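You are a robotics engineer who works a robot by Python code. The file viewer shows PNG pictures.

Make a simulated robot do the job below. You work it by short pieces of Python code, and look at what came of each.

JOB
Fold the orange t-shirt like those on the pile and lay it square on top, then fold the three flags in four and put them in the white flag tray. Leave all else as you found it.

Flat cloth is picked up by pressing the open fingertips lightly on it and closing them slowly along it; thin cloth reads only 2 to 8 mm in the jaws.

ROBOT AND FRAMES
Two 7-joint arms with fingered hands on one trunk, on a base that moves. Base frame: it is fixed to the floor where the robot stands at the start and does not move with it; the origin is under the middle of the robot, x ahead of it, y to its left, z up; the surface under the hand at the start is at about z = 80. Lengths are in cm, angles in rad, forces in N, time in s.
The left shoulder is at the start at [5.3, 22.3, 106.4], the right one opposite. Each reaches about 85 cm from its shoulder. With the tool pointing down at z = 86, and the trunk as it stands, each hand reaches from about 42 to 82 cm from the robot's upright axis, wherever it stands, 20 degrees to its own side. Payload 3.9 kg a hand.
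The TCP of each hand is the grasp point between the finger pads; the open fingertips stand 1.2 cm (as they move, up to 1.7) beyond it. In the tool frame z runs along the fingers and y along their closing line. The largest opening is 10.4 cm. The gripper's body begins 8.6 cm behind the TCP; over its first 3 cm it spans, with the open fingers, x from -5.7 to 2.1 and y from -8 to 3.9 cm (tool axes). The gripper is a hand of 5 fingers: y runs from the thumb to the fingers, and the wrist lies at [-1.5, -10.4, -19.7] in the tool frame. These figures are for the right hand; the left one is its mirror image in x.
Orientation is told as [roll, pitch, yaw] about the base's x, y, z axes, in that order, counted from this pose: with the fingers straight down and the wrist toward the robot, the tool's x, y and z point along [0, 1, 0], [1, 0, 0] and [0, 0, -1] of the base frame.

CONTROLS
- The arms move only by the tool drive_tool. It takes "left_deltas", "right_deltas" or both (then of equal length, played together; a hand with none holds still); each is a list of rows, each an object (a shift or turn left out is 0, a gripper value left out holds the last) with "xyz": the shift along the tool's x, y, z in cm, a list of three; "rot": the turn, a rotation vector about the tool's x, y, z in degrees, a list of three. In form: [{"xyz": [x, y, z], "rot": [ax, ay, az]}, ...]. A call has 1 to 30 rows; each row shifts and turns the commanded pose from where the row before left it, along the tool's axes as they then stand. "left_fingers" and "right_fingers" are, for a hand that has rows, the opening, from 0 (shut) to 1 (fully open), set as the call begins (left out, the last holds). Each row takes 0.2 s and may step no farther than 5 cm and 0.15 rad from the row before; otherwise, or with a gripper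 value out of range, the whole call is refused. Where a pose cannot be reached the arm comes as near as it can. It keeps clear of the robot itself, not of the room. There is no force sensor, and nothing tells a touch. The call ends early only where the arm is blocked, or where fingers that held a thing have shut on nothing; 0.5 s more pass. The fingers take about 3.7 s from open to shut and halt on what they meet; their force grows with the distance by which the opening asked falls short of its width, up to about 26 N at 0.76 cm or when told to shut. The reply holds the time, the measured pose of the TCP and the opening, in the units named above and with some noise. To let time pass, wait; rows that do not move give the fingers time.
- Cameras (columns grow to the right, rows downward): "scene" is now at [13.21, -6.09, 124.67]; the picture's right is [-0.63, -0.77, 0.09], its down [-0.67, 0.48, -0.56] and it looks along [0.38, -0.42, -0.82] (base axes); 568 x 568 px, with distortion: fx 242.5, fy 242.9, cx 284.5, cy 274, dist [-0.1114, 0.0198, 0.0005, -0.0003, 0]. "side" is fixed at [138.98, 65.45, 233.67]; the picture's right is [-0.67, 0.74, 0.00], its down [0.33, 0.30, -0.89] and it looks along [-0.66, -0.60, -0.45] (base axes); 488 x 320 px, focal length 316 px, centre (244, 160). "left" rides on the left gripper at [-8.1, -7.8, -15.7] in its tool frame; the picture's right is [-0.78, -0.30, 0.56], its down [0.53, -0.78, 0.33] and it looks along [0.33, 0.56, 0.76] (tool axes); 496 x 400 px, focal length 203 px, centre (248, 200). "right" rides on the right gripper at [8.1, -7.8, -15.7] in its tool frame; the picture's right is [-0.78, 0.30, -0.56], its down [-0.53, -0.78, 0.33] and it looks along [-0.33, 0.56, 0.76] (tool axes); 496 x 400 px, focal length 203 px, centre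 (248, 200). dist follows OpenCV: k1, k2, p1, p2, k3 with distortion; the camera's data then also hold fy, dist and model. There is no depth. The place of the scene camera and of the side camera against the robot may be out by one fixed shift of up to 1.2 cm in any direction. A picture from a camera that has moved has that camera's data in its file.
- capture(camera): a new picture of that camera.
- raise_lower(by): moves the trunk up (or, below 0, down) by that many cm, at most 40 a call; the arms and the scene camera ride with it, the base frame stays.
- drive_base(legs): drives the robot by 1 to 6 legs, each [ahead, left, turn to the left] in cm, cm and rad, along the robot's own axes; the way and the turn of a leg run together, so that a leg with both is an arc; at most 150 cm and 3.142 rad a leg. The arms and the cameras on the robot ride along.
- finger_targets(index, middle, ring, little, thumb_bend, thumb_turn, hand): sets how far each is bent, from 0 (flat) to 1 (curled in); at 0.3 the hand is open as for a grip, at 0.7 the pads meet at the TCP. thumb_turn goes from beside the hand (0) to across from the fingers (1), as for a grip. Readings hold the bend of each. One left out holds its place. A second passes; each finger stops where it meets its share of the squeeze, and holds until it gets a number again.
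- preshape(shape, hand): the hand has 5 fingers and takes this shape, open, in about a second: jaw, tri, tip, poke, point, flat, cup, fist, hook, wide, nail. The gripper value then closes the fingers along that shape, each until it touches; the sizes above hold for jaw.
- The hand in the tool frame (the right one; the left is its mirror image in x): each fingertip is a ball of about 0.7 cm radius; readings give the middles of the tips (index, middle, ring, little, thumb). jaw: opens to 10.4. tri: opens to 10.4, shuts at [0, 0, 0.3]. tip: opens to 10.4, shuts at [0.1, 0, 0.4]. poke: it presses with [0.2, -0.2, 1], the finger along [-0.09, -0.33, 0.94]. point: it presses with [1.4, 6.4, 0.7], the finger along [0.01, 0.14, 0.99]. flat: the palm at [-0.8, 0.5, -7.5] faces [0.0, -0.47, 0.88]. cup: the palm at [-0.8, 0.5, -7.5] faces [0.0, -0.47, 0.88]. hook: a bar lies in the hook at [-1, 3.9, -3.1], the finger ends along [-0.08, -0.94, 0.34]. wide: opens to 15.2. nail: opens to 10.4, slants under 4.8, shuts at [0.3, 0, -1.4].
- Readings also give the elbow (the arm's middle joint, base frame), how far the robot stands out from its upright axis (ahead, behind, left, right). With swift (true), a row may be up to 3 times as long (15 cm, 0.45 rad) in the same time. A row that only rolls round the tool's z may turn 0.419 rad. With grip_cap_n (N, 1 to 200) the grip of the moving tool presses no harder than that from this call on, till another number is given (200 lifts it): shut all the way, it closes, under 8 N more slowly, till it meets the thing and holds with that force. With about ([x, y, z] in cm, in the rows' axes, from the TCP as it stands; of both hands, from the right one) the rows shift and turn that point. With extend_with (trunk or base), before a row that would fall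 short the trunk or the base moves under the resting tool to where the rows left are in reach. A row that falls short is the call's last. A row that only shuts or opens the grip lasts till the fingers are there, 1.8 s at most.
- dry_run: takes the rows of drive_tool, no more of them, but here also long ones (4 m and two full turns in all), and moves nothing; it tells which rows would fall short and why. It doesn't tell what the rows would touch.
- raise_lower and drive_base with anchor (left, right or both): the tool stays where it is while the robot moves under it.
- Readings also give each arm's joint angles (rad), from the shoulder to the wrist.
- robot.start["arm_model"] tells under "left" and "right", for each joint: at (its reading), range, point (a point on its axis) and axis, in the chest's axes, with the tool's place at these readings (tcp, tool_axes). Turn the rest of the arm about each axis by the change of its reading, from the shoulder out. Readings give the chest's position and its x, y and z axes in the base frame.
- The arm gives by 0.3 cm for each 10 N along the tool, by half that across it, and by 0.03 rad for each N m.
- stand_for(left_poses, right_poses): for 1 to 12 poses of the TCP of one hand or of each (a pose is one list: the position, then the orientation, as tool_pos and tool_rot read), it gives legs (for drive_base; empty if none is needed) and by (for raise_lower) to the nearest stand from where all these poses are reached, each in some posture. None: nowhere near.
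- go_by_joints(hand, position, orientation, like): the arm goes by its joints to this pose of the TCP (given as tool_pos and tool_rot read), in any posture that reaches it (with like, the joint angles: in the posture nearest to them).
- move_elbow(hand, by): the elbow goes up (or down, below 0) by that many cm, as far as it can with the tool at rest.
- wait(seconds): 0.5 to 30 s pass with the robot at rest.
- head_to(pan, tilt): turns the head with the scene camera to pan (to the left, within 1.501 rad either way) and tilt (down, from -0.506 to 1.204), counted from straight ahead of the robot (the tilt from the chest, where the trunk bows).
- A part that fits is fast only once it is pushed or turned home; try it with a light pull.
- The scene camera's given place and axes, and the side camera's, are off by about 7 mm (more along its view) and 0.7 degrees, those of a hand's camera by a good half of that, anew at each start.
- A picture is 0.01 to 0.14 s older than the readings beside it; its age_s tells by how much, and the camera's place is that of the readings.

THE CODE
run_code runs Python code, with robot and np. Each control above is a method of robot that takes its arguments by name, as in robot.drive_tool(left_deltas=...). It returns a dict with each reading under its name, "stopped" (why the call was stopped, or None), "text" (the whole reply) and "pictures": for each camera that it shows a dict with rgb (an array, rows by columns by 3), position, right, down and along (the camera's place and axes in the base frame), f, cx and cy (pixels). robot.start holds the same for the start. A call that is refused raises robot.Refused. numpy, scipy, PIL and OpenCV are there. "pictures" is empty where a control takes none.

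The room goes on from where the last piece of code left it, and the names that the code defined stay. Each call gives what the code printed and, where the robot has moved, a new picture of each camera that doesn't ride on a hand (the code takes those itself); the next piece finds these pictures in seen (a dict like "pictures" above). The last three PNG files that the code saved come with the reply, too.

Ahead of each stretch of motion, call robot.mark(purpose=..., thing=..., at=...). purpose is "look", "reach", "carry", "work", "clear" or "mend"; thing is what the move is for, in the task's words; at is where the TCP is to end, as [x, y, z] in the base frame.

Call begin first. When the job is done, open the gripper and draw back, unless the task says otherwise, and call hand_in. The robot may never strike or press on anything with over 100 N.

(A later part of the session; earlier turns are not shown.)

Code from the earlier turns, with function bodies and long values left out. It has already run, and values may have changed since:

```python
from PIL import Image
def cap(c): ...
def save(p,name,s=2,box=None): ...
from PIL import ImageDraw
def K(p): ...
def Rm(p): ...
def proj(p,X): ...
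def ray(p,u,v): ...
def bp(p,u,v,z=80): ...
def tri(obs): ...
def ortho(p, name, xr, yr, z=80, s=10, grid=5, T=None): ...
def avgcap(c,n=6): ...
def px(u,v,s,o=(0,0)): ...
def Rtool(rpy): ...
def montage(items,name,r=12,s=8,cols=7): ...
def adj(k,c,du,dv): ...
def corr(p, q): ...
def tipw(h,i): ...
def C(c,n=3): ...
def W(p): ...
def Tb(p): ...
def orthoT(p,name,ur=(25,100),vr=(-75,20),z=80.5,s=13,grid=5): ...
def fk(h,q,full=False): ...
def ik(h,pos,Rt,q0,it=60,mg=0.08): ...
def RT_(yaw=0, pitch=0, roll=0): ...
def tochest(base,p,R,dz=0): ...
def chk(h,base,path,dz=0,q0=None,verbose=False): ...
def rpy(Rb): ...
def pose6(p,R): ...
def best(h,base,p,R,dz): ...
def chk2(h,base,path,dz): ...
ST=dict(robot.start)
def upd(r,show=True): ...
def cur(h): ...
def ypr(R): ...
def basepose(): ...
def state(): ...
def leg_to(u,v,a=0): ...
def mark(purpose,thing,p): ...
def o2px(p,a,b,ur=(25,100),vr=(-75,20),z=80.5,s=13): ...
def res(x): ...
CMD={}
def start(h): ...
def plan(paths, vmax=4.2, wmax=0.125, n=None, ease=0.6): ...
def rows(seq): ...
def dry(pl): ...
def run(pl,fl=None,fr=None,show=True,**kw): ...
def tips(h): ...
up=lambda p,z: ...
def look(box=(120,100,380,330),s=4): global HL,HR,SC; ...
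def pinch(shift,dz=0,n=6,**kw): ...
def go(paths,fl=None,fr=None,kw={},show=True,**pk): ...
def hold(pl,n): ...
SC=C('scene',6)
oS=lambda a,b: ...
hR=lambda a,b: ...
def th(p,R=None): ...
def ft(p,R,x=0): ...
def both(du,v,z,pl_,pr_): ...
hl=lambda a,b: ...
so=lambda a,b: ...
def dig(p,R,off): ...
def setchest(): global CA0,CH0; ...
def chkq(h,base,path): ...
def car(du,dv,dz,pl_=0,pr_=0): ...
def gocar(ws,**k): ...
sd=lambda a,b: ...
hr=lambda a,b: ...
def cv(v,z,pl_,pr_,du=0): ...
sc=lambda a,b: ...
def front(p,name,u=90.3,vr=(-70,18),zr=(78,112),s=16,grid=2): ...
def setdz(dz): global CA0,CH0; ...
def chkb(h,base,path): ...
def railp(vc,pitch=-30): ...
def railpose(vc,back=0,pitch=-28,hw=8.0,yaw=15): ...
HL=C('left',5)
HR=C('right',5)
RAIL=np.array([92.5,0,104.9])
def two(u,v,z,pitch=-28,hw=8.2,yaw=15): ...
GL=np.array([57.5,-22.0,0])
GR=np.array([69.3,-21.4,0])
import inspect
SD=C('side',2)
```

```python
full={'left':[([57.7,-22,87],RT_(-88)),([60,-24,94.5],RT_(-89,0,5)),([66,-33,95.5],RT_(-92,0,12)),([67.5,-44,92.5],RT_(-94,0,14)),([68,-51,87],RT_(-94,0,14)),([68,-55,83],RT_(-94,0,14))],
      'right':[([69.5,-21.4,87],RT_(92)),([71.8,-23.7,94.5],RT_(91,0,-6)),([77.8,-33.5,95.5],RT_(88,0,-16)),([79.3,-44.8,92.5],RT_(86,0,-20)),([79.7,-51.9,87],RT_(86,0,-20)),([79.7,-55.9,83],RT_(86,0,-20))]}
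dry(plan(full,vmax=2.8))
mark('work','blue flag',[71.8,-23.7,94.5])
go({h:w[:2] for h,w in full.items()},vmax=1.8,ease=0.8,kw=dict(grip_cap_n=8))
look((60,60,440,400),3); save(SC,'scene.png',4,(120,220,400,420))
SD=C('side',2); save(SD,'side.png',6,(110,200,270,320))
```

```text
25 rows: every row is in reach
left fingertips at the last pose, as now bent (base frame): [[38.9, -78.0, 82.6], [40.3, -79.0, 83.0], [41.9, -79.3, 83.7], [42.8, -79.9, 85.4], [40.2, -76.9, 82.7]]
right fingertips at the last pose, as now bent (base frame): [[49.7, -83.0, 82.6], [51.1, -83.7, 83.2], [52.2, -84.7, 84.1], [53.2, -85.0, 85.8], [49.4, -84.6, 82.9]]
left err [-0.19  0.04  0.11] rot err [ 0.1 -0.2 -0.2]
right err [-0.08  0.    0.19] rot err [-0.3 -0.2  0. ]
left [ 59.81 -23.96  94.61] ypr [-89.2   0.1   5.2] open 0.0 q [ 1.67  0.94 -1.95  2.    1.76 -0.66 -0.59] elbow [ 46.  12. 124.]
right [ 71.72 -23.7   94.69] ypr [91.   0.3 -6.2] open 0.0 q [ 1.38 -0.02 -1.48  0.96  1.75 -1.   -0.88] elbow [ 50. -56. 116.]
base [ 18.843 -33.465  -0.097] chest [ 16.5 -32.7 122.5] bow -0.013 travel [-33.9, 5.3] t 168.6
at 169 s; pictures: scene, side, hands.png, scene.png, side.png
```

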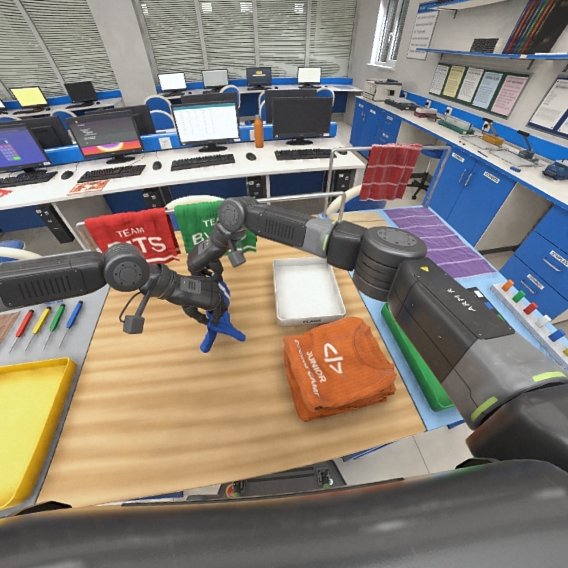

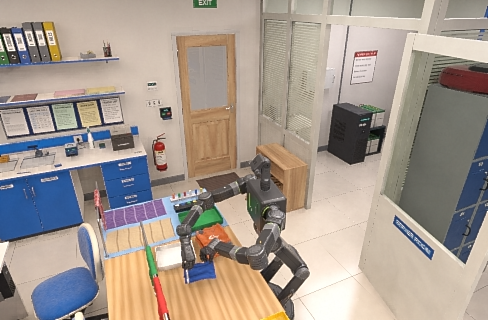

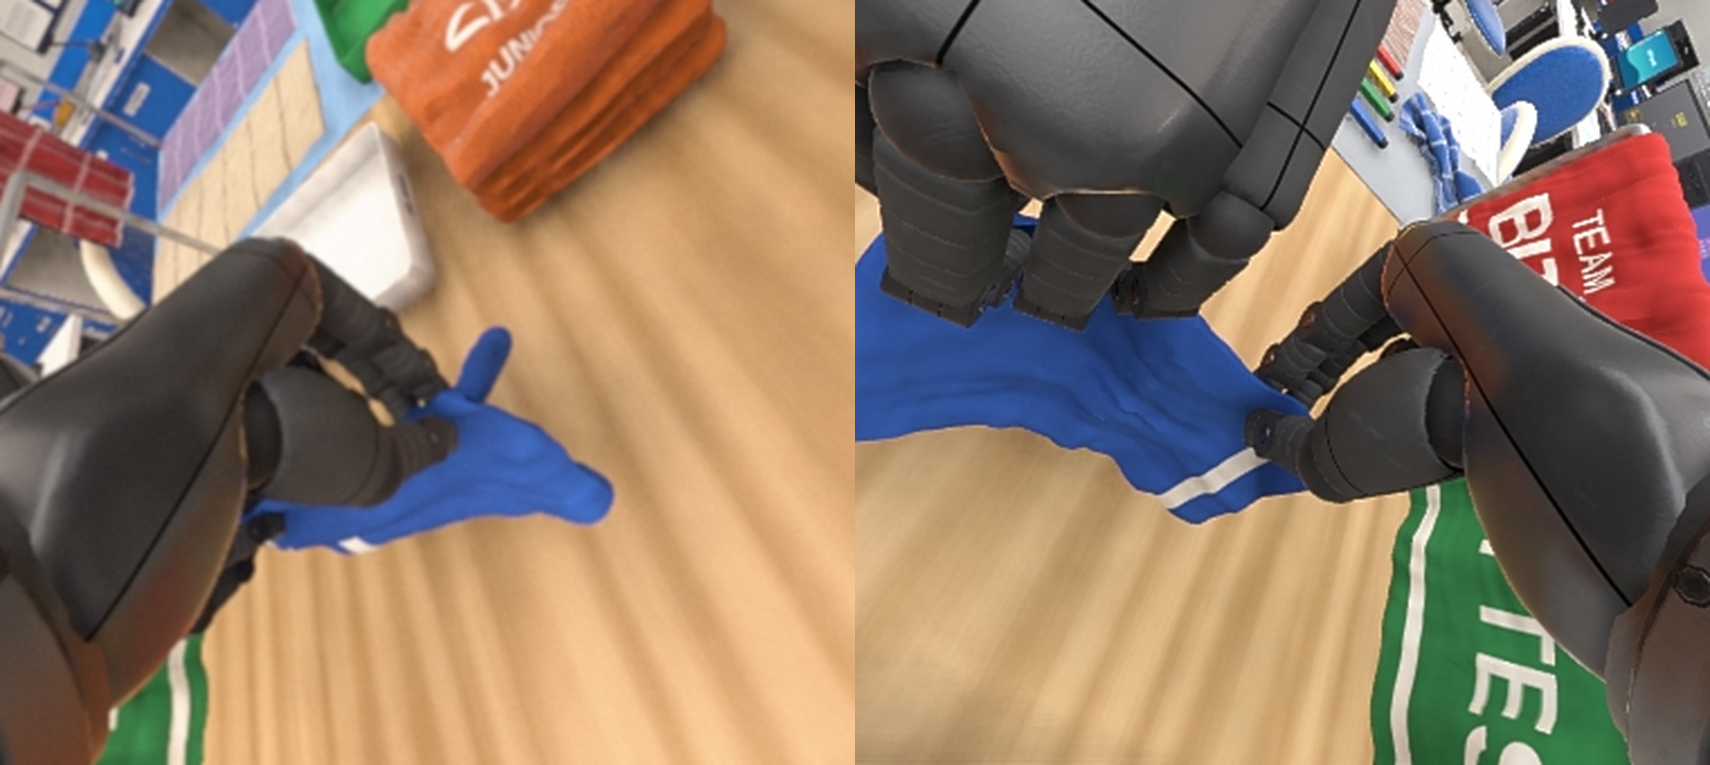

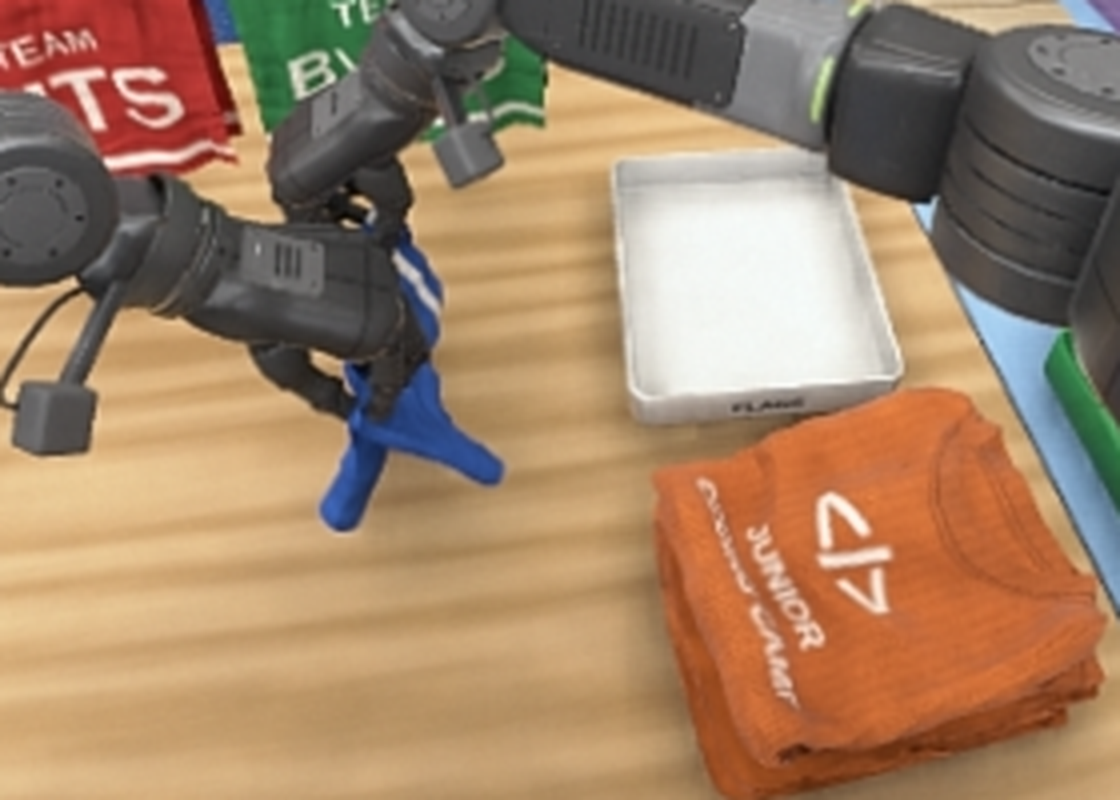

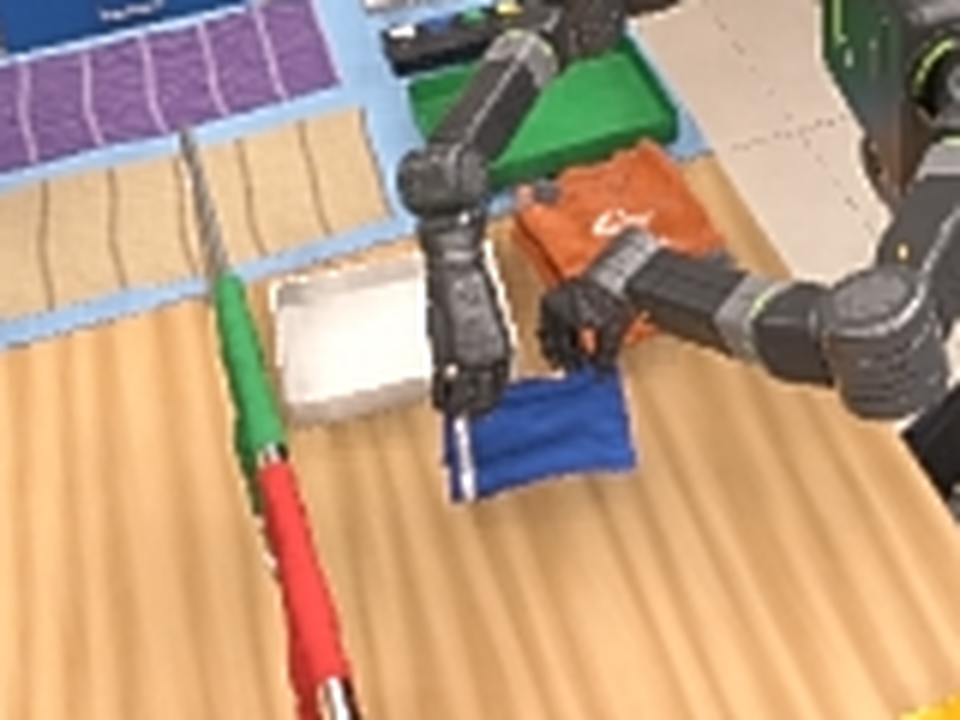

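```python
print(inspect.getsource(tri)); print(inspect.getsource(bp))
for a,b in [((205,351),(329,280)),((244.5,339),(281,208))]:
    r=tri([(SC,a),(HL,b)]) if 'obs' in tri.__code__.co_varnames else None
    print(r)
orthoT(SC,'o1.png',(55,95),(-70,-30),84.3,22,5)
orthoT(SC,'o2.png',(55,95),(-70,-30),80.6,22,5)
```

```text
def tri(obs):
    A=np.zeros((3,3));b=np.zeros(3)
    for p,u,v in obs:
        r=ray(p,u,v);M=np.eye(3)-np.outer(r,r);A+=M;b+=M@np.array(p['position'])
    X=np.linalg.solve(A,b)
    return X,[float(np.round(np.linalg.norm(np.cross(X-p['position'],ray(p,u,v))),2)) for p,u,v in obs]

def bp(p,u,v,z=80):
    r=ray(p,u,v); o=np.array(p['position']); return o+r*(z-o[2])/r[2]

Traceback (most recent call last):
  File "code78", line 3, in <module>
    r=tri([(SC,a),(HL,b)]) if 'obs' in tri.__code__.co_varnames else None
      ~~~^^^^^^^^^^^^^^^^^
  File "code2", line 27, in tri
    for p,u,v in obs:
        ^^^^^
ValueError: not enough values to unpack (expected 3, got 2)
at 169 s; pictures: none, as the robot has not moved
```

```python
for a,b in [((205,351),(329,280)),((244.5,339),(281,208))]:
    X,e=tri([(SC,*a),(HL,*b)]); print(Tb(X).round(1),e)
orthoT(SC,'o1.png',(55,95),(-70,-30),84.3,22,5)
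orthoT(SC,'o2.png',(55,95),(-70,-30),80.6,22,5)
```

```text
[ 58.4 -19.7  82.9] [0.04, 0.04]
[ 59.4 -30.5  84.5] [0.07, 0.07]
at 169 s; pictures: o1.png, o2.png
```

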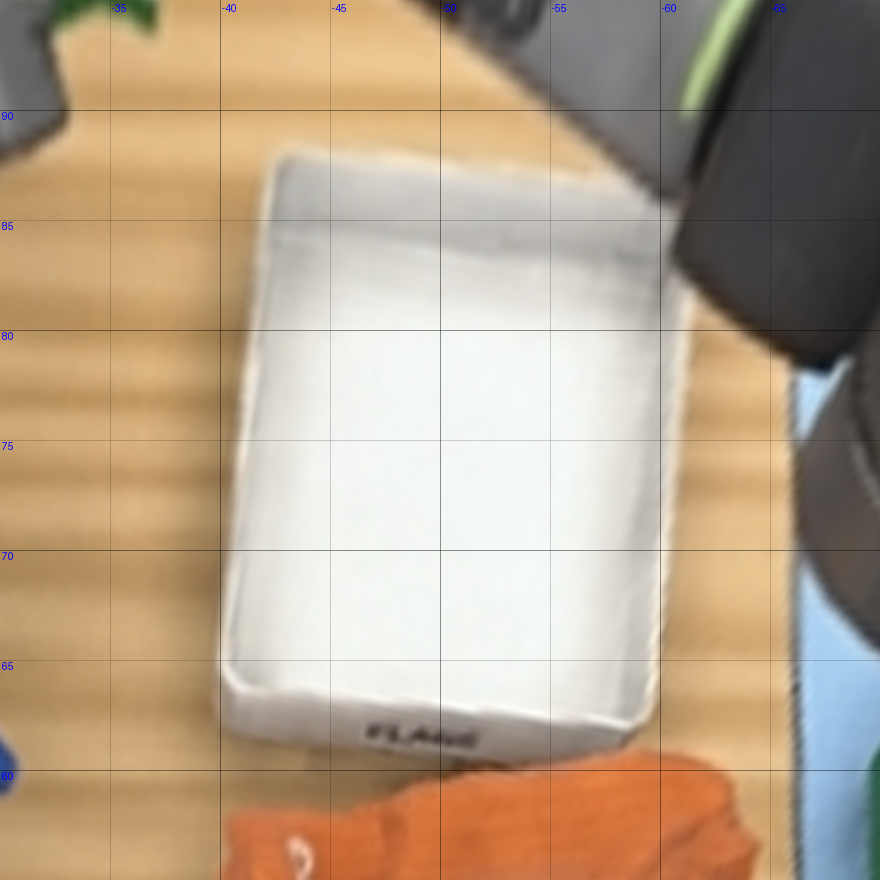

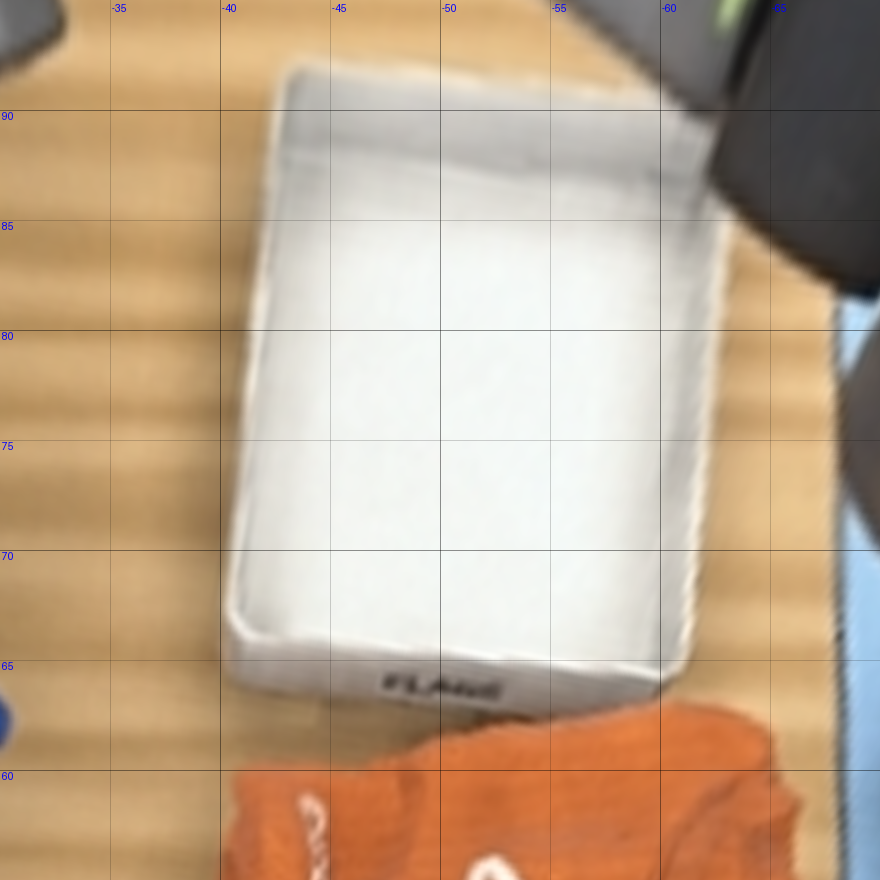

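```python
def pair(u,v,z,yaw=0,rl=14,rr=-20,d=11.9,dz=0,pl_=0,pr_=0):
    a=np.radians(yaw)
    return ([u,v,z],RT_(-90+yaw,pl_,rl)),([u+d*np.cos(a),v+d*np.sin(a),z+dz],RT_(90+yaw,pr_,rr))
ws=[pair(66.3,-27.5,93.7,-2,10,-14),pair(69,-33.5,92.8,-4,13,-19),pair(69.2,-40.5,92.8,-5),pair(68.8,-45.5,91.3,-5),pair(68.5,-49.3,88,-5),pair(68.2,-52.5,85,-5),pair(67.9,-55.3,82.8,-5)]
mark('carry','blue flag',ws[-1][1][0])
gocar(ws,vmax=2.2,ease=0.7,kw=dict(grip_cap_n=8))
look((60,60,440,400),3); save(SC,'scene.png',5,(220,200,420,380))
SD=C('side',2); save(SD,'side.png',8,(120,210,240,300))
```

```text
left err [-0.13 -0.15  0.06] rot err [ 0.3 -0.2  0.2]
right err [-0.1  -0.17  0.22] rot err [-0.1  0.   0.1]
left [ 67.77 -55.45  82.86] ypr [-94.8   0.3  14.2] open 0.0 q [ 1.3  -0.08 -1.82  0.96  1.62 -0.56 -0.65] elbow [ 53. -19. 113.]
right [ 79.66 -56.51  83.02] ypr [ 85.1   0.1 -20. ] open 0.0 q [ 1.14  0.44 -1.3   0.78  1.9  -0.93 -1.69] elbow [ 44. -71. 110.]
base [ 18.843 -33.465  -0.097] chest [ 16.5 -33.1 122.4] bow -0.0139 travel [-33.9, 5.3] t 174.5
at 175 s; pictures: scene, side, hands.png, scene.png, side.png
```

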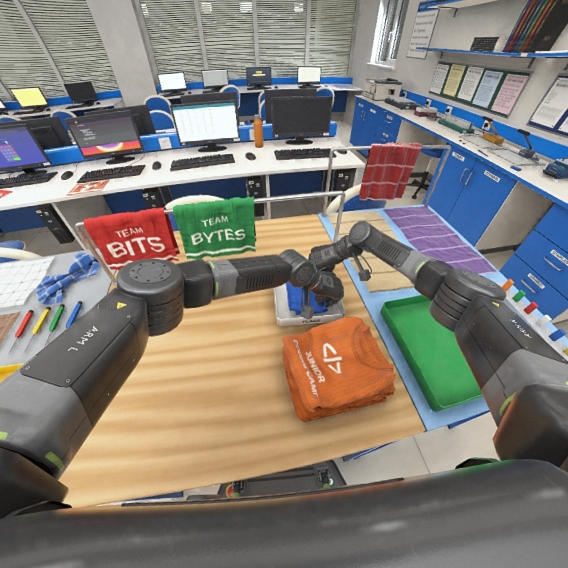

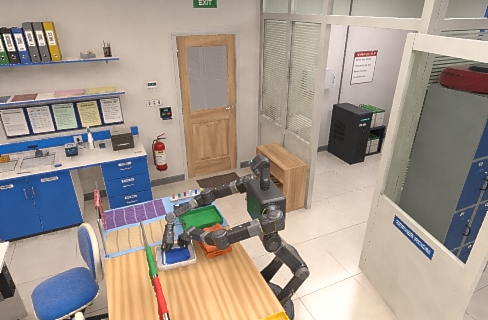

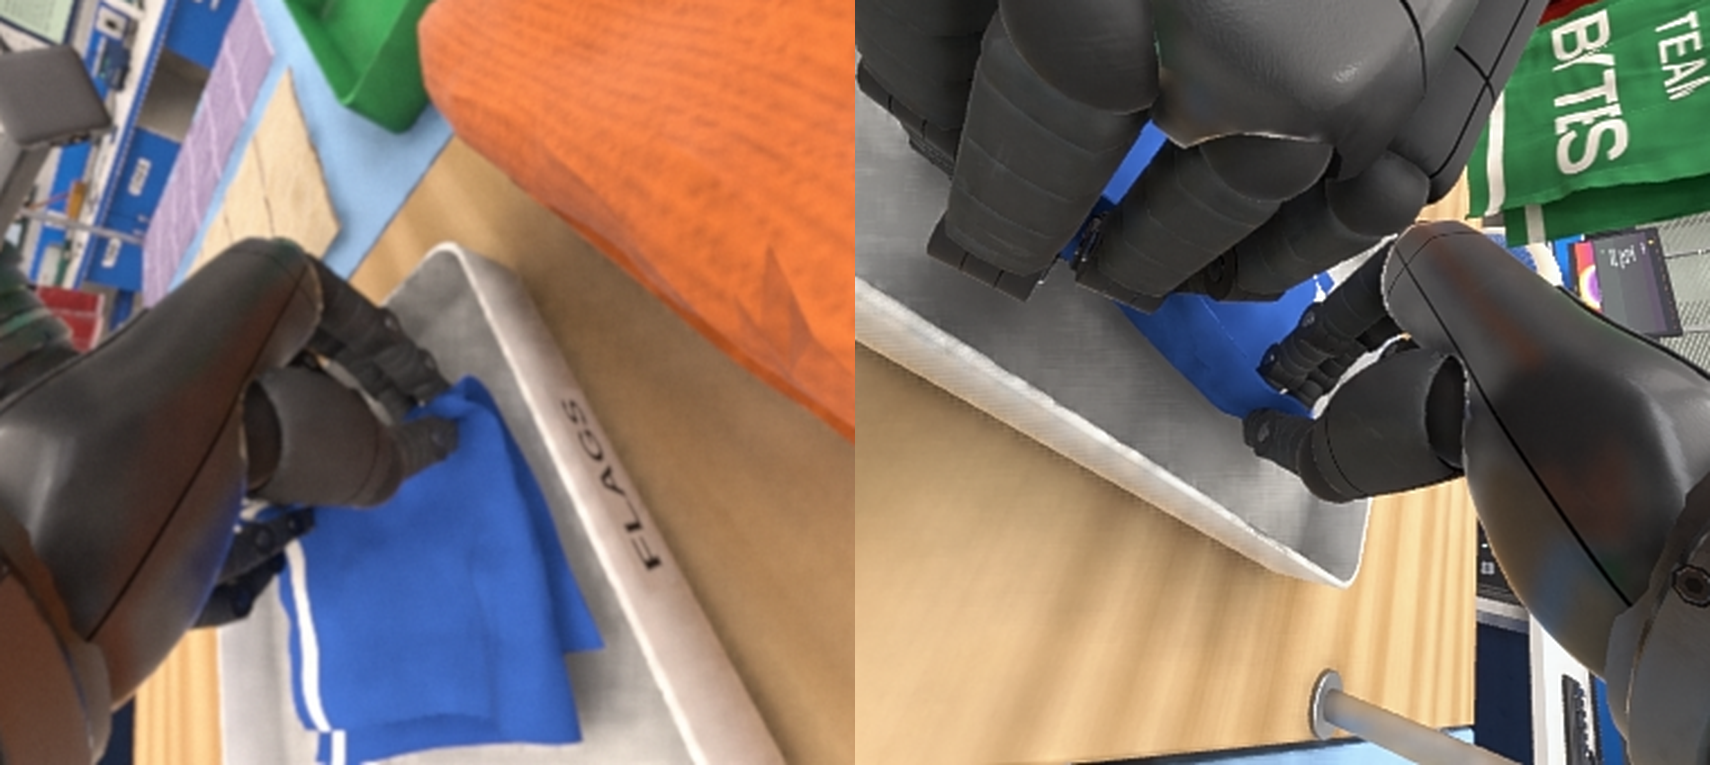

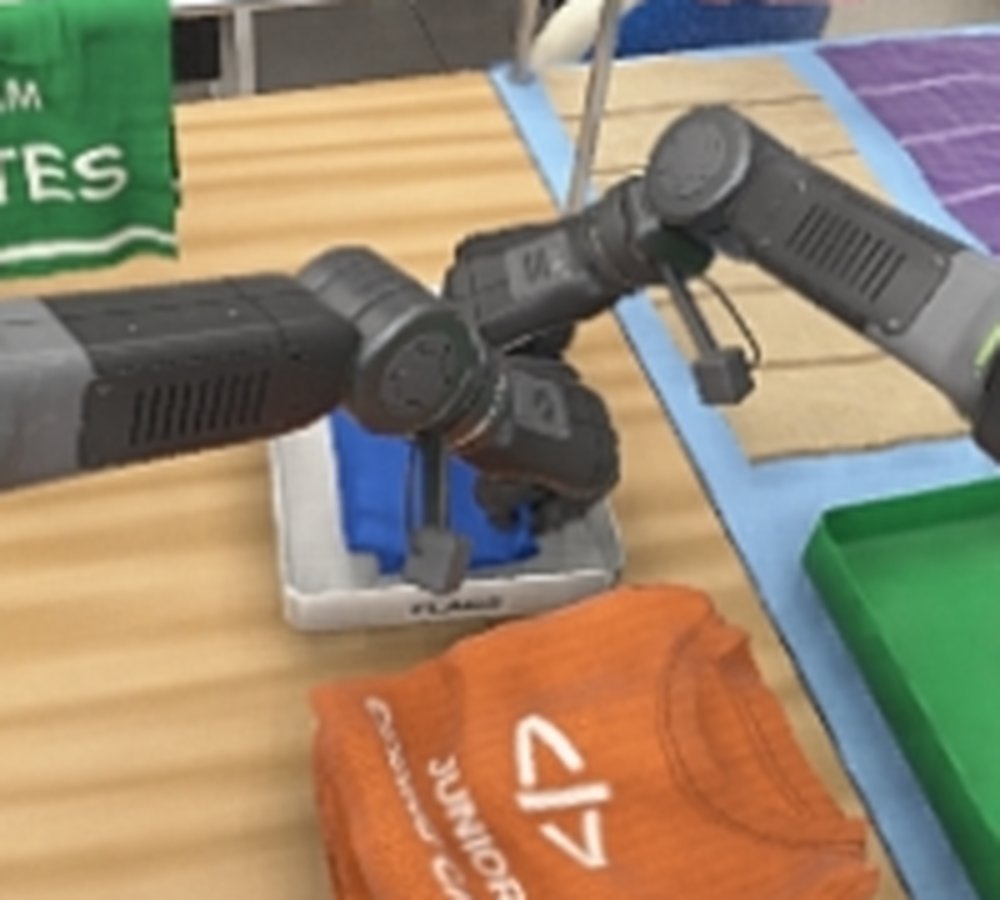

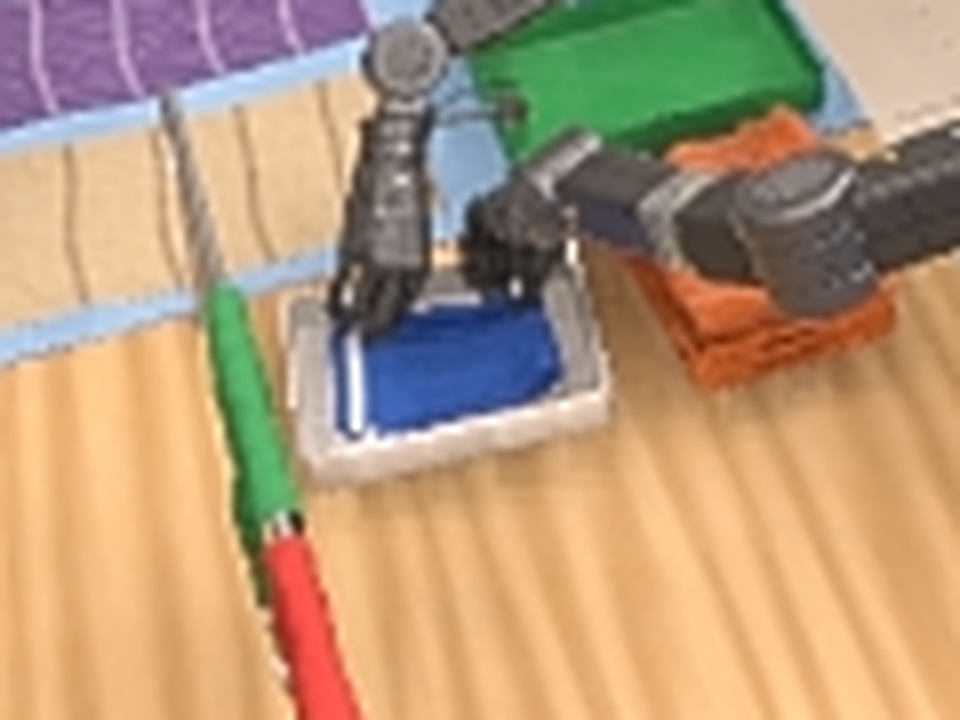

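```python
SC=C('scene',4)
try:
    front(SC,'f.png')
except Exception as e: print(e)
print(railpose(-26.9,12), railpose(-26.9,5.5))
```

```text
{'left': (array([ 86.96760857, -17.41760018, 115.67196063]), array([[ 2.58819045e-01,  8.52861883e-01,  4.53474707e-01],
       [ 9.65925826e-01, -2.28523653e-01, -1.21508182e-01],
       [ 1.38777878e-17,  4.69471563e-01, -8.82947593e-01]])), 'right': (array([ 86.96760857, -36.38239982, 115.67196063]), array([[-2.58819045e-01,  8.52861883e-01,  4.53474707e-01],
       [ 9.65925826e-01,  2.28523653e-01,  1.21508182e-01],
       [-1.38777878e-17,  4.69471563e-01, -8.82947593e-01]]))} {'left': (array([ 89.91519417, -18.20740336, 109.93280128]), array([[ 2.58819045e-01,  8.52861883e-01,  4.53474707e-01],
       [ 9.65925826e-01, -2.28523653e-01, -1.21508182e-01],
       [ 1.38777878e-17,  4.69471563e-01, -8.82947593e-01]])), 'right': (array([ 89.91519417, -35.59259664, 109.93280128]), array([[-2.58819045e-01,  8.52861883e-01,  4.53474707e-01],
       [ 9.65925826e-01,  2.28523653e-01,  1.21508182e-01],
       [-1.38777878e-17,  4.69471563e-01, -8.82947593e-01]]))}
at 175 s; pictures: f.png
```

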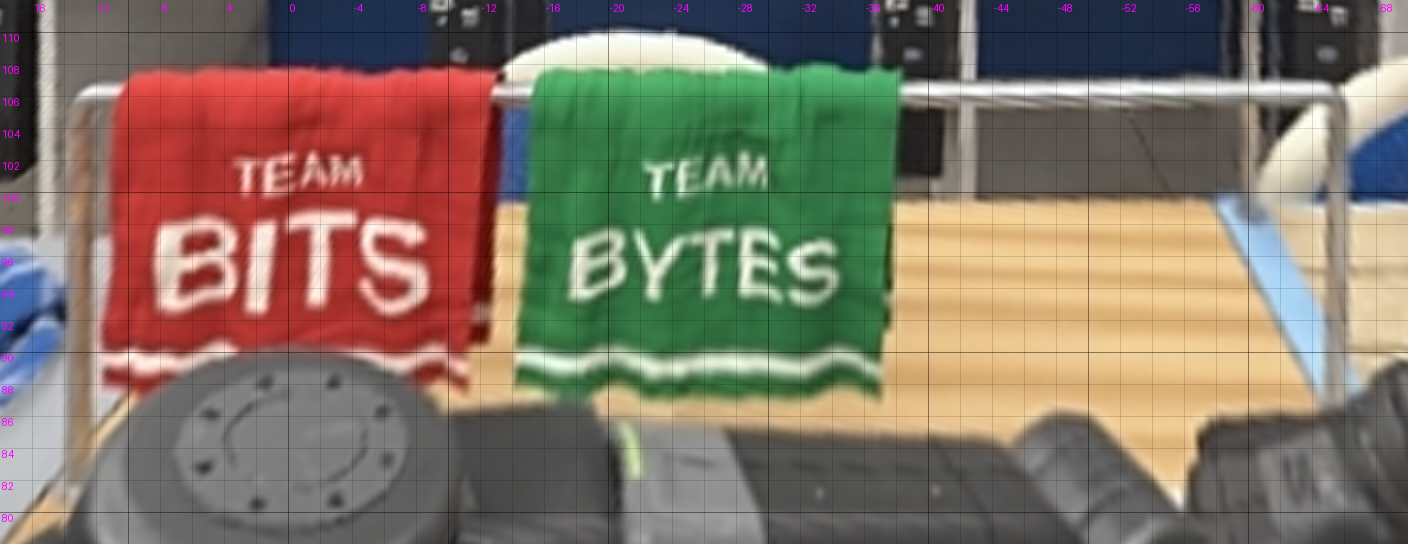

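```python
w=pair(67.6,-55.0,89.5,-3,13,-18,d=11.7)
mark('clear','blue flag',w[1][0])
pl=plan({'left':[w[0]],'right':[w[1]]},vmax=1.6,ease=0.7)
run(hold(pl,4),0.24,0.24)
look((60,60,440,400),3); save(SC,'scene.png',5,(220,200,420,380))
SD=C('side',2); save(SD,'side.png',8,(120,210,240,300))
vc=-26.7
a=railpose(vc,12); b=railpose(vc,5.5)
toG={'left':[([70,-43,100],RT_(-68,-8,7)),([77,-26,110.5],RT_(-33,-22,2)),(a['left'][0]+[-3,0,-1],a['left'][1]),b['left']],
     'right':[([77.5,-54,100],RT_(66,-8,-12)),([79,-43.5,110.5],RT_(33,-22,-4)),(a['right'][0]+[-3,0,-1],a['right'][1]),b['right']]}
dry(plan(toG))
```

```text
left err [-0.15  0.02  0.09] rot err [ 0.2 -0.2 -0. ]
right err [-0.07 -0.03  0.15] rot err [ 0.2 -0.3 -0.1]
left [ 67.45 -54.98  89.59] ypr [-93.    0.2  13.2] open 2.57 q [ 1.33 -0.   -1.62  1.14  1.42 -0.74 -0.47] elbow [ 54. -16. 114.]
right [ 79.21 -55.65  89.65] ypr [ 86.9  -0.2 -18.3] open 2.7 q [ 1.24  0.51 -1.31  0.92  1.88 -1.02 -1.54] elbow [ 44. -73. 113.]
base [ 18.843 -33.465  -0.097] chest [ 16.5 -33.1 122.4] bow -0.0138 travel [-33.9, 5.3] t 178.4
18 rows: every row is in reach
left fingertips at the last pose, as now bent (base frame): [[75.7, -54.6, 110.7], [76.7, -53.3, 110.7], [77.6, -51.9, 111.1], [78.2, -50.5, 112.2], [73.2, -51.8, 108.9]]
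right fingertips at the last pose, as now bent (base frame): [[69.6, -68.6, 110.8], [69.3, -70.3, 110.8], [68.8, -71.9, 111.1], [68.2, -73.3, 112.3], [65.9, -68.7, 109.0]]
at 178 s; pictures: scene, side, hands.png, scene.png, side.png
```

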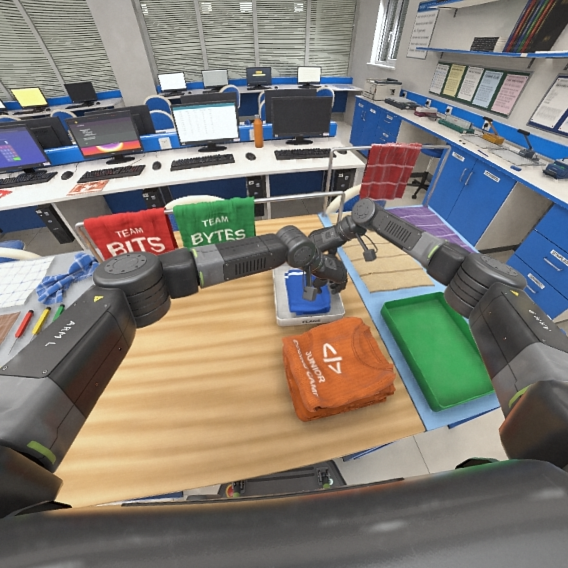

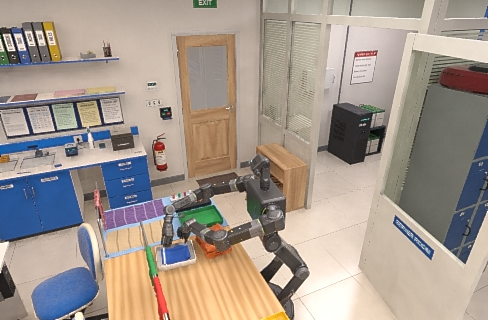

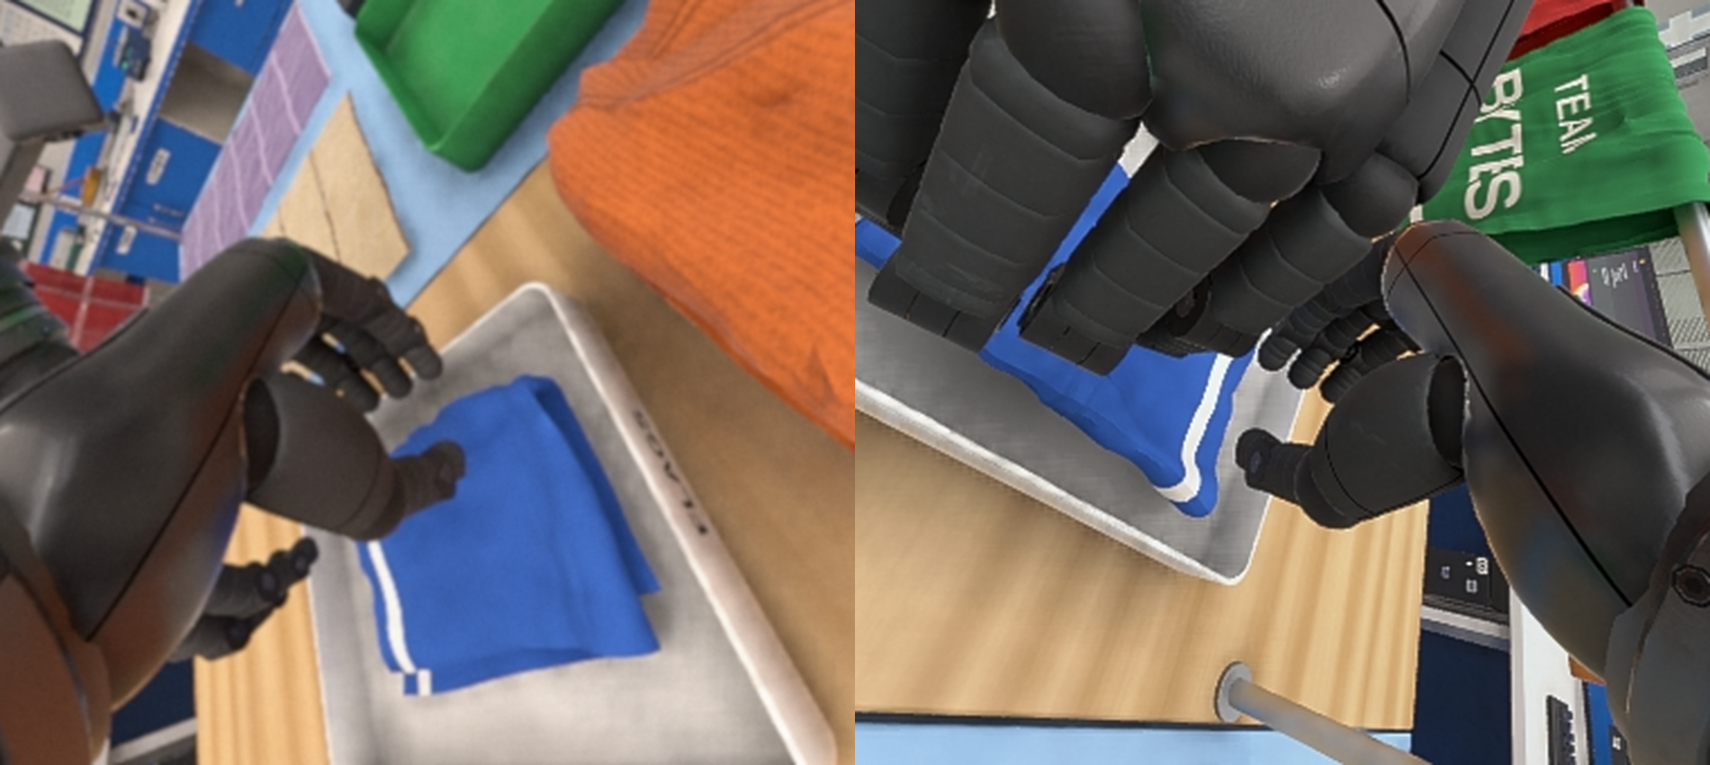

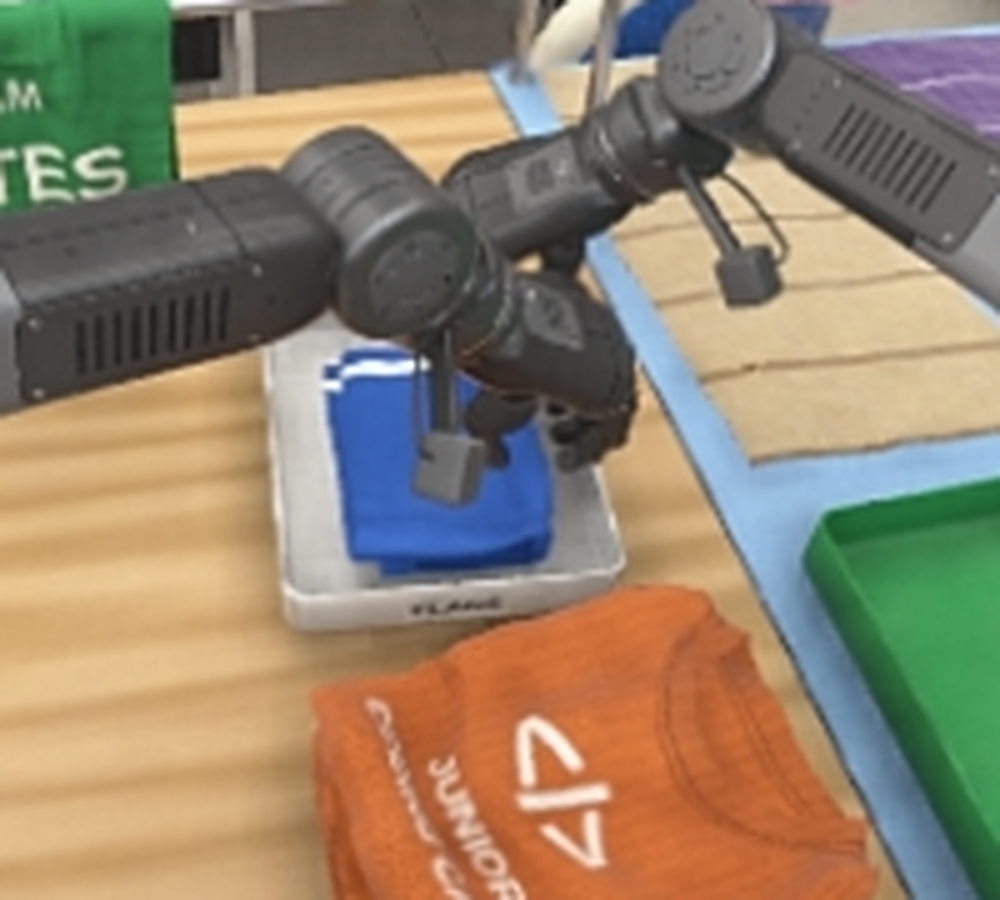

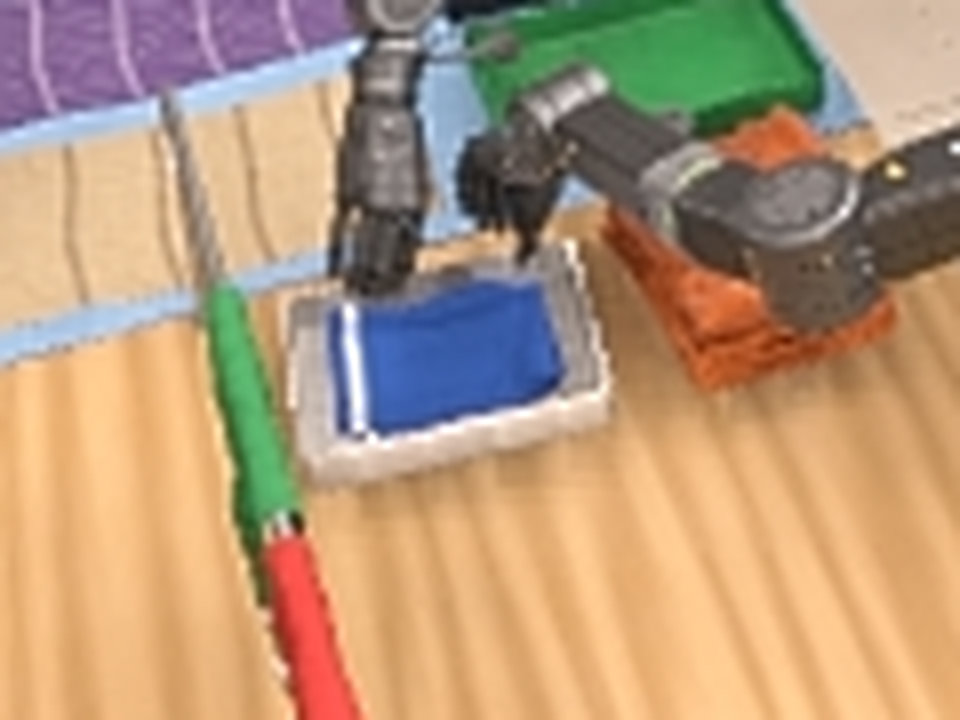

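```python
mark('reach','green flag',railpose(vc,0)['right'][0])
go(toG,0.45,0.45,kw=dict(grip_cap_n=5))
look((60,60,440,400),3); save(SC,'scene.png',5,(120,150,320,330))
# draw rail axis into the hand pictures
ims=[]
for p in (HL,HR):
    im=Image.fromarray(p['rgb']).resize((992,800),Image.LANCZOS); d=ImageDraw.Draw(im)
    for v in np.arange(-46,-8,2.):
        x,y=proj(p,W(np.array(RAIL)+[0,v,0]))*2; d.ellipse([x-2,y-2,x+2,y+2],fill=(255,0,255)); d.text((x+3,y),'%g'%v,fill=(255,255,0))
    ims.append(im.crop((100,150,900,800)))
o=Image.new('RGB',(1600,650)); o.paste(ims[0],(0,0)); o.paste(ims[1],(800,0)); o.save('hands.png')
orthoT(SC,'o2.png',(55,95),(-70,-30),81.5,22,5)
```

```text
left err [-0.21  0.06  0.2 ] rot err [-0.  -0.2  0.2]
right err [-0.08 -0.01  0.17] rot err [-0.1 -0.2  0.2]
left [ 89.71 -17.95 110.13] ypr [-14.8 -28.2   0. ] open 4.62 q [ 1.44  0.78 -1.33  1.48  0.73 -0.75  0.8 ] elbow [ 49.   8. 119.]
right [ 89.83 -35.41 110.1 ] ypr [ 15.2 -28.1  -0.1] open 4.75 q [ 1.51  0.17 -1.42  1.1   0.67 -0.75  0.87] elbow [ 50. -62. 120.]
base [ 18.843 -33.465  -0.097] chest [ 16.6 -32.8 122.4] bow -0.0141 travel [-33.9, 5.3] t 183.3
at 183 s; pictures: scene, side, scene.png, hands.png, o2.png
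```

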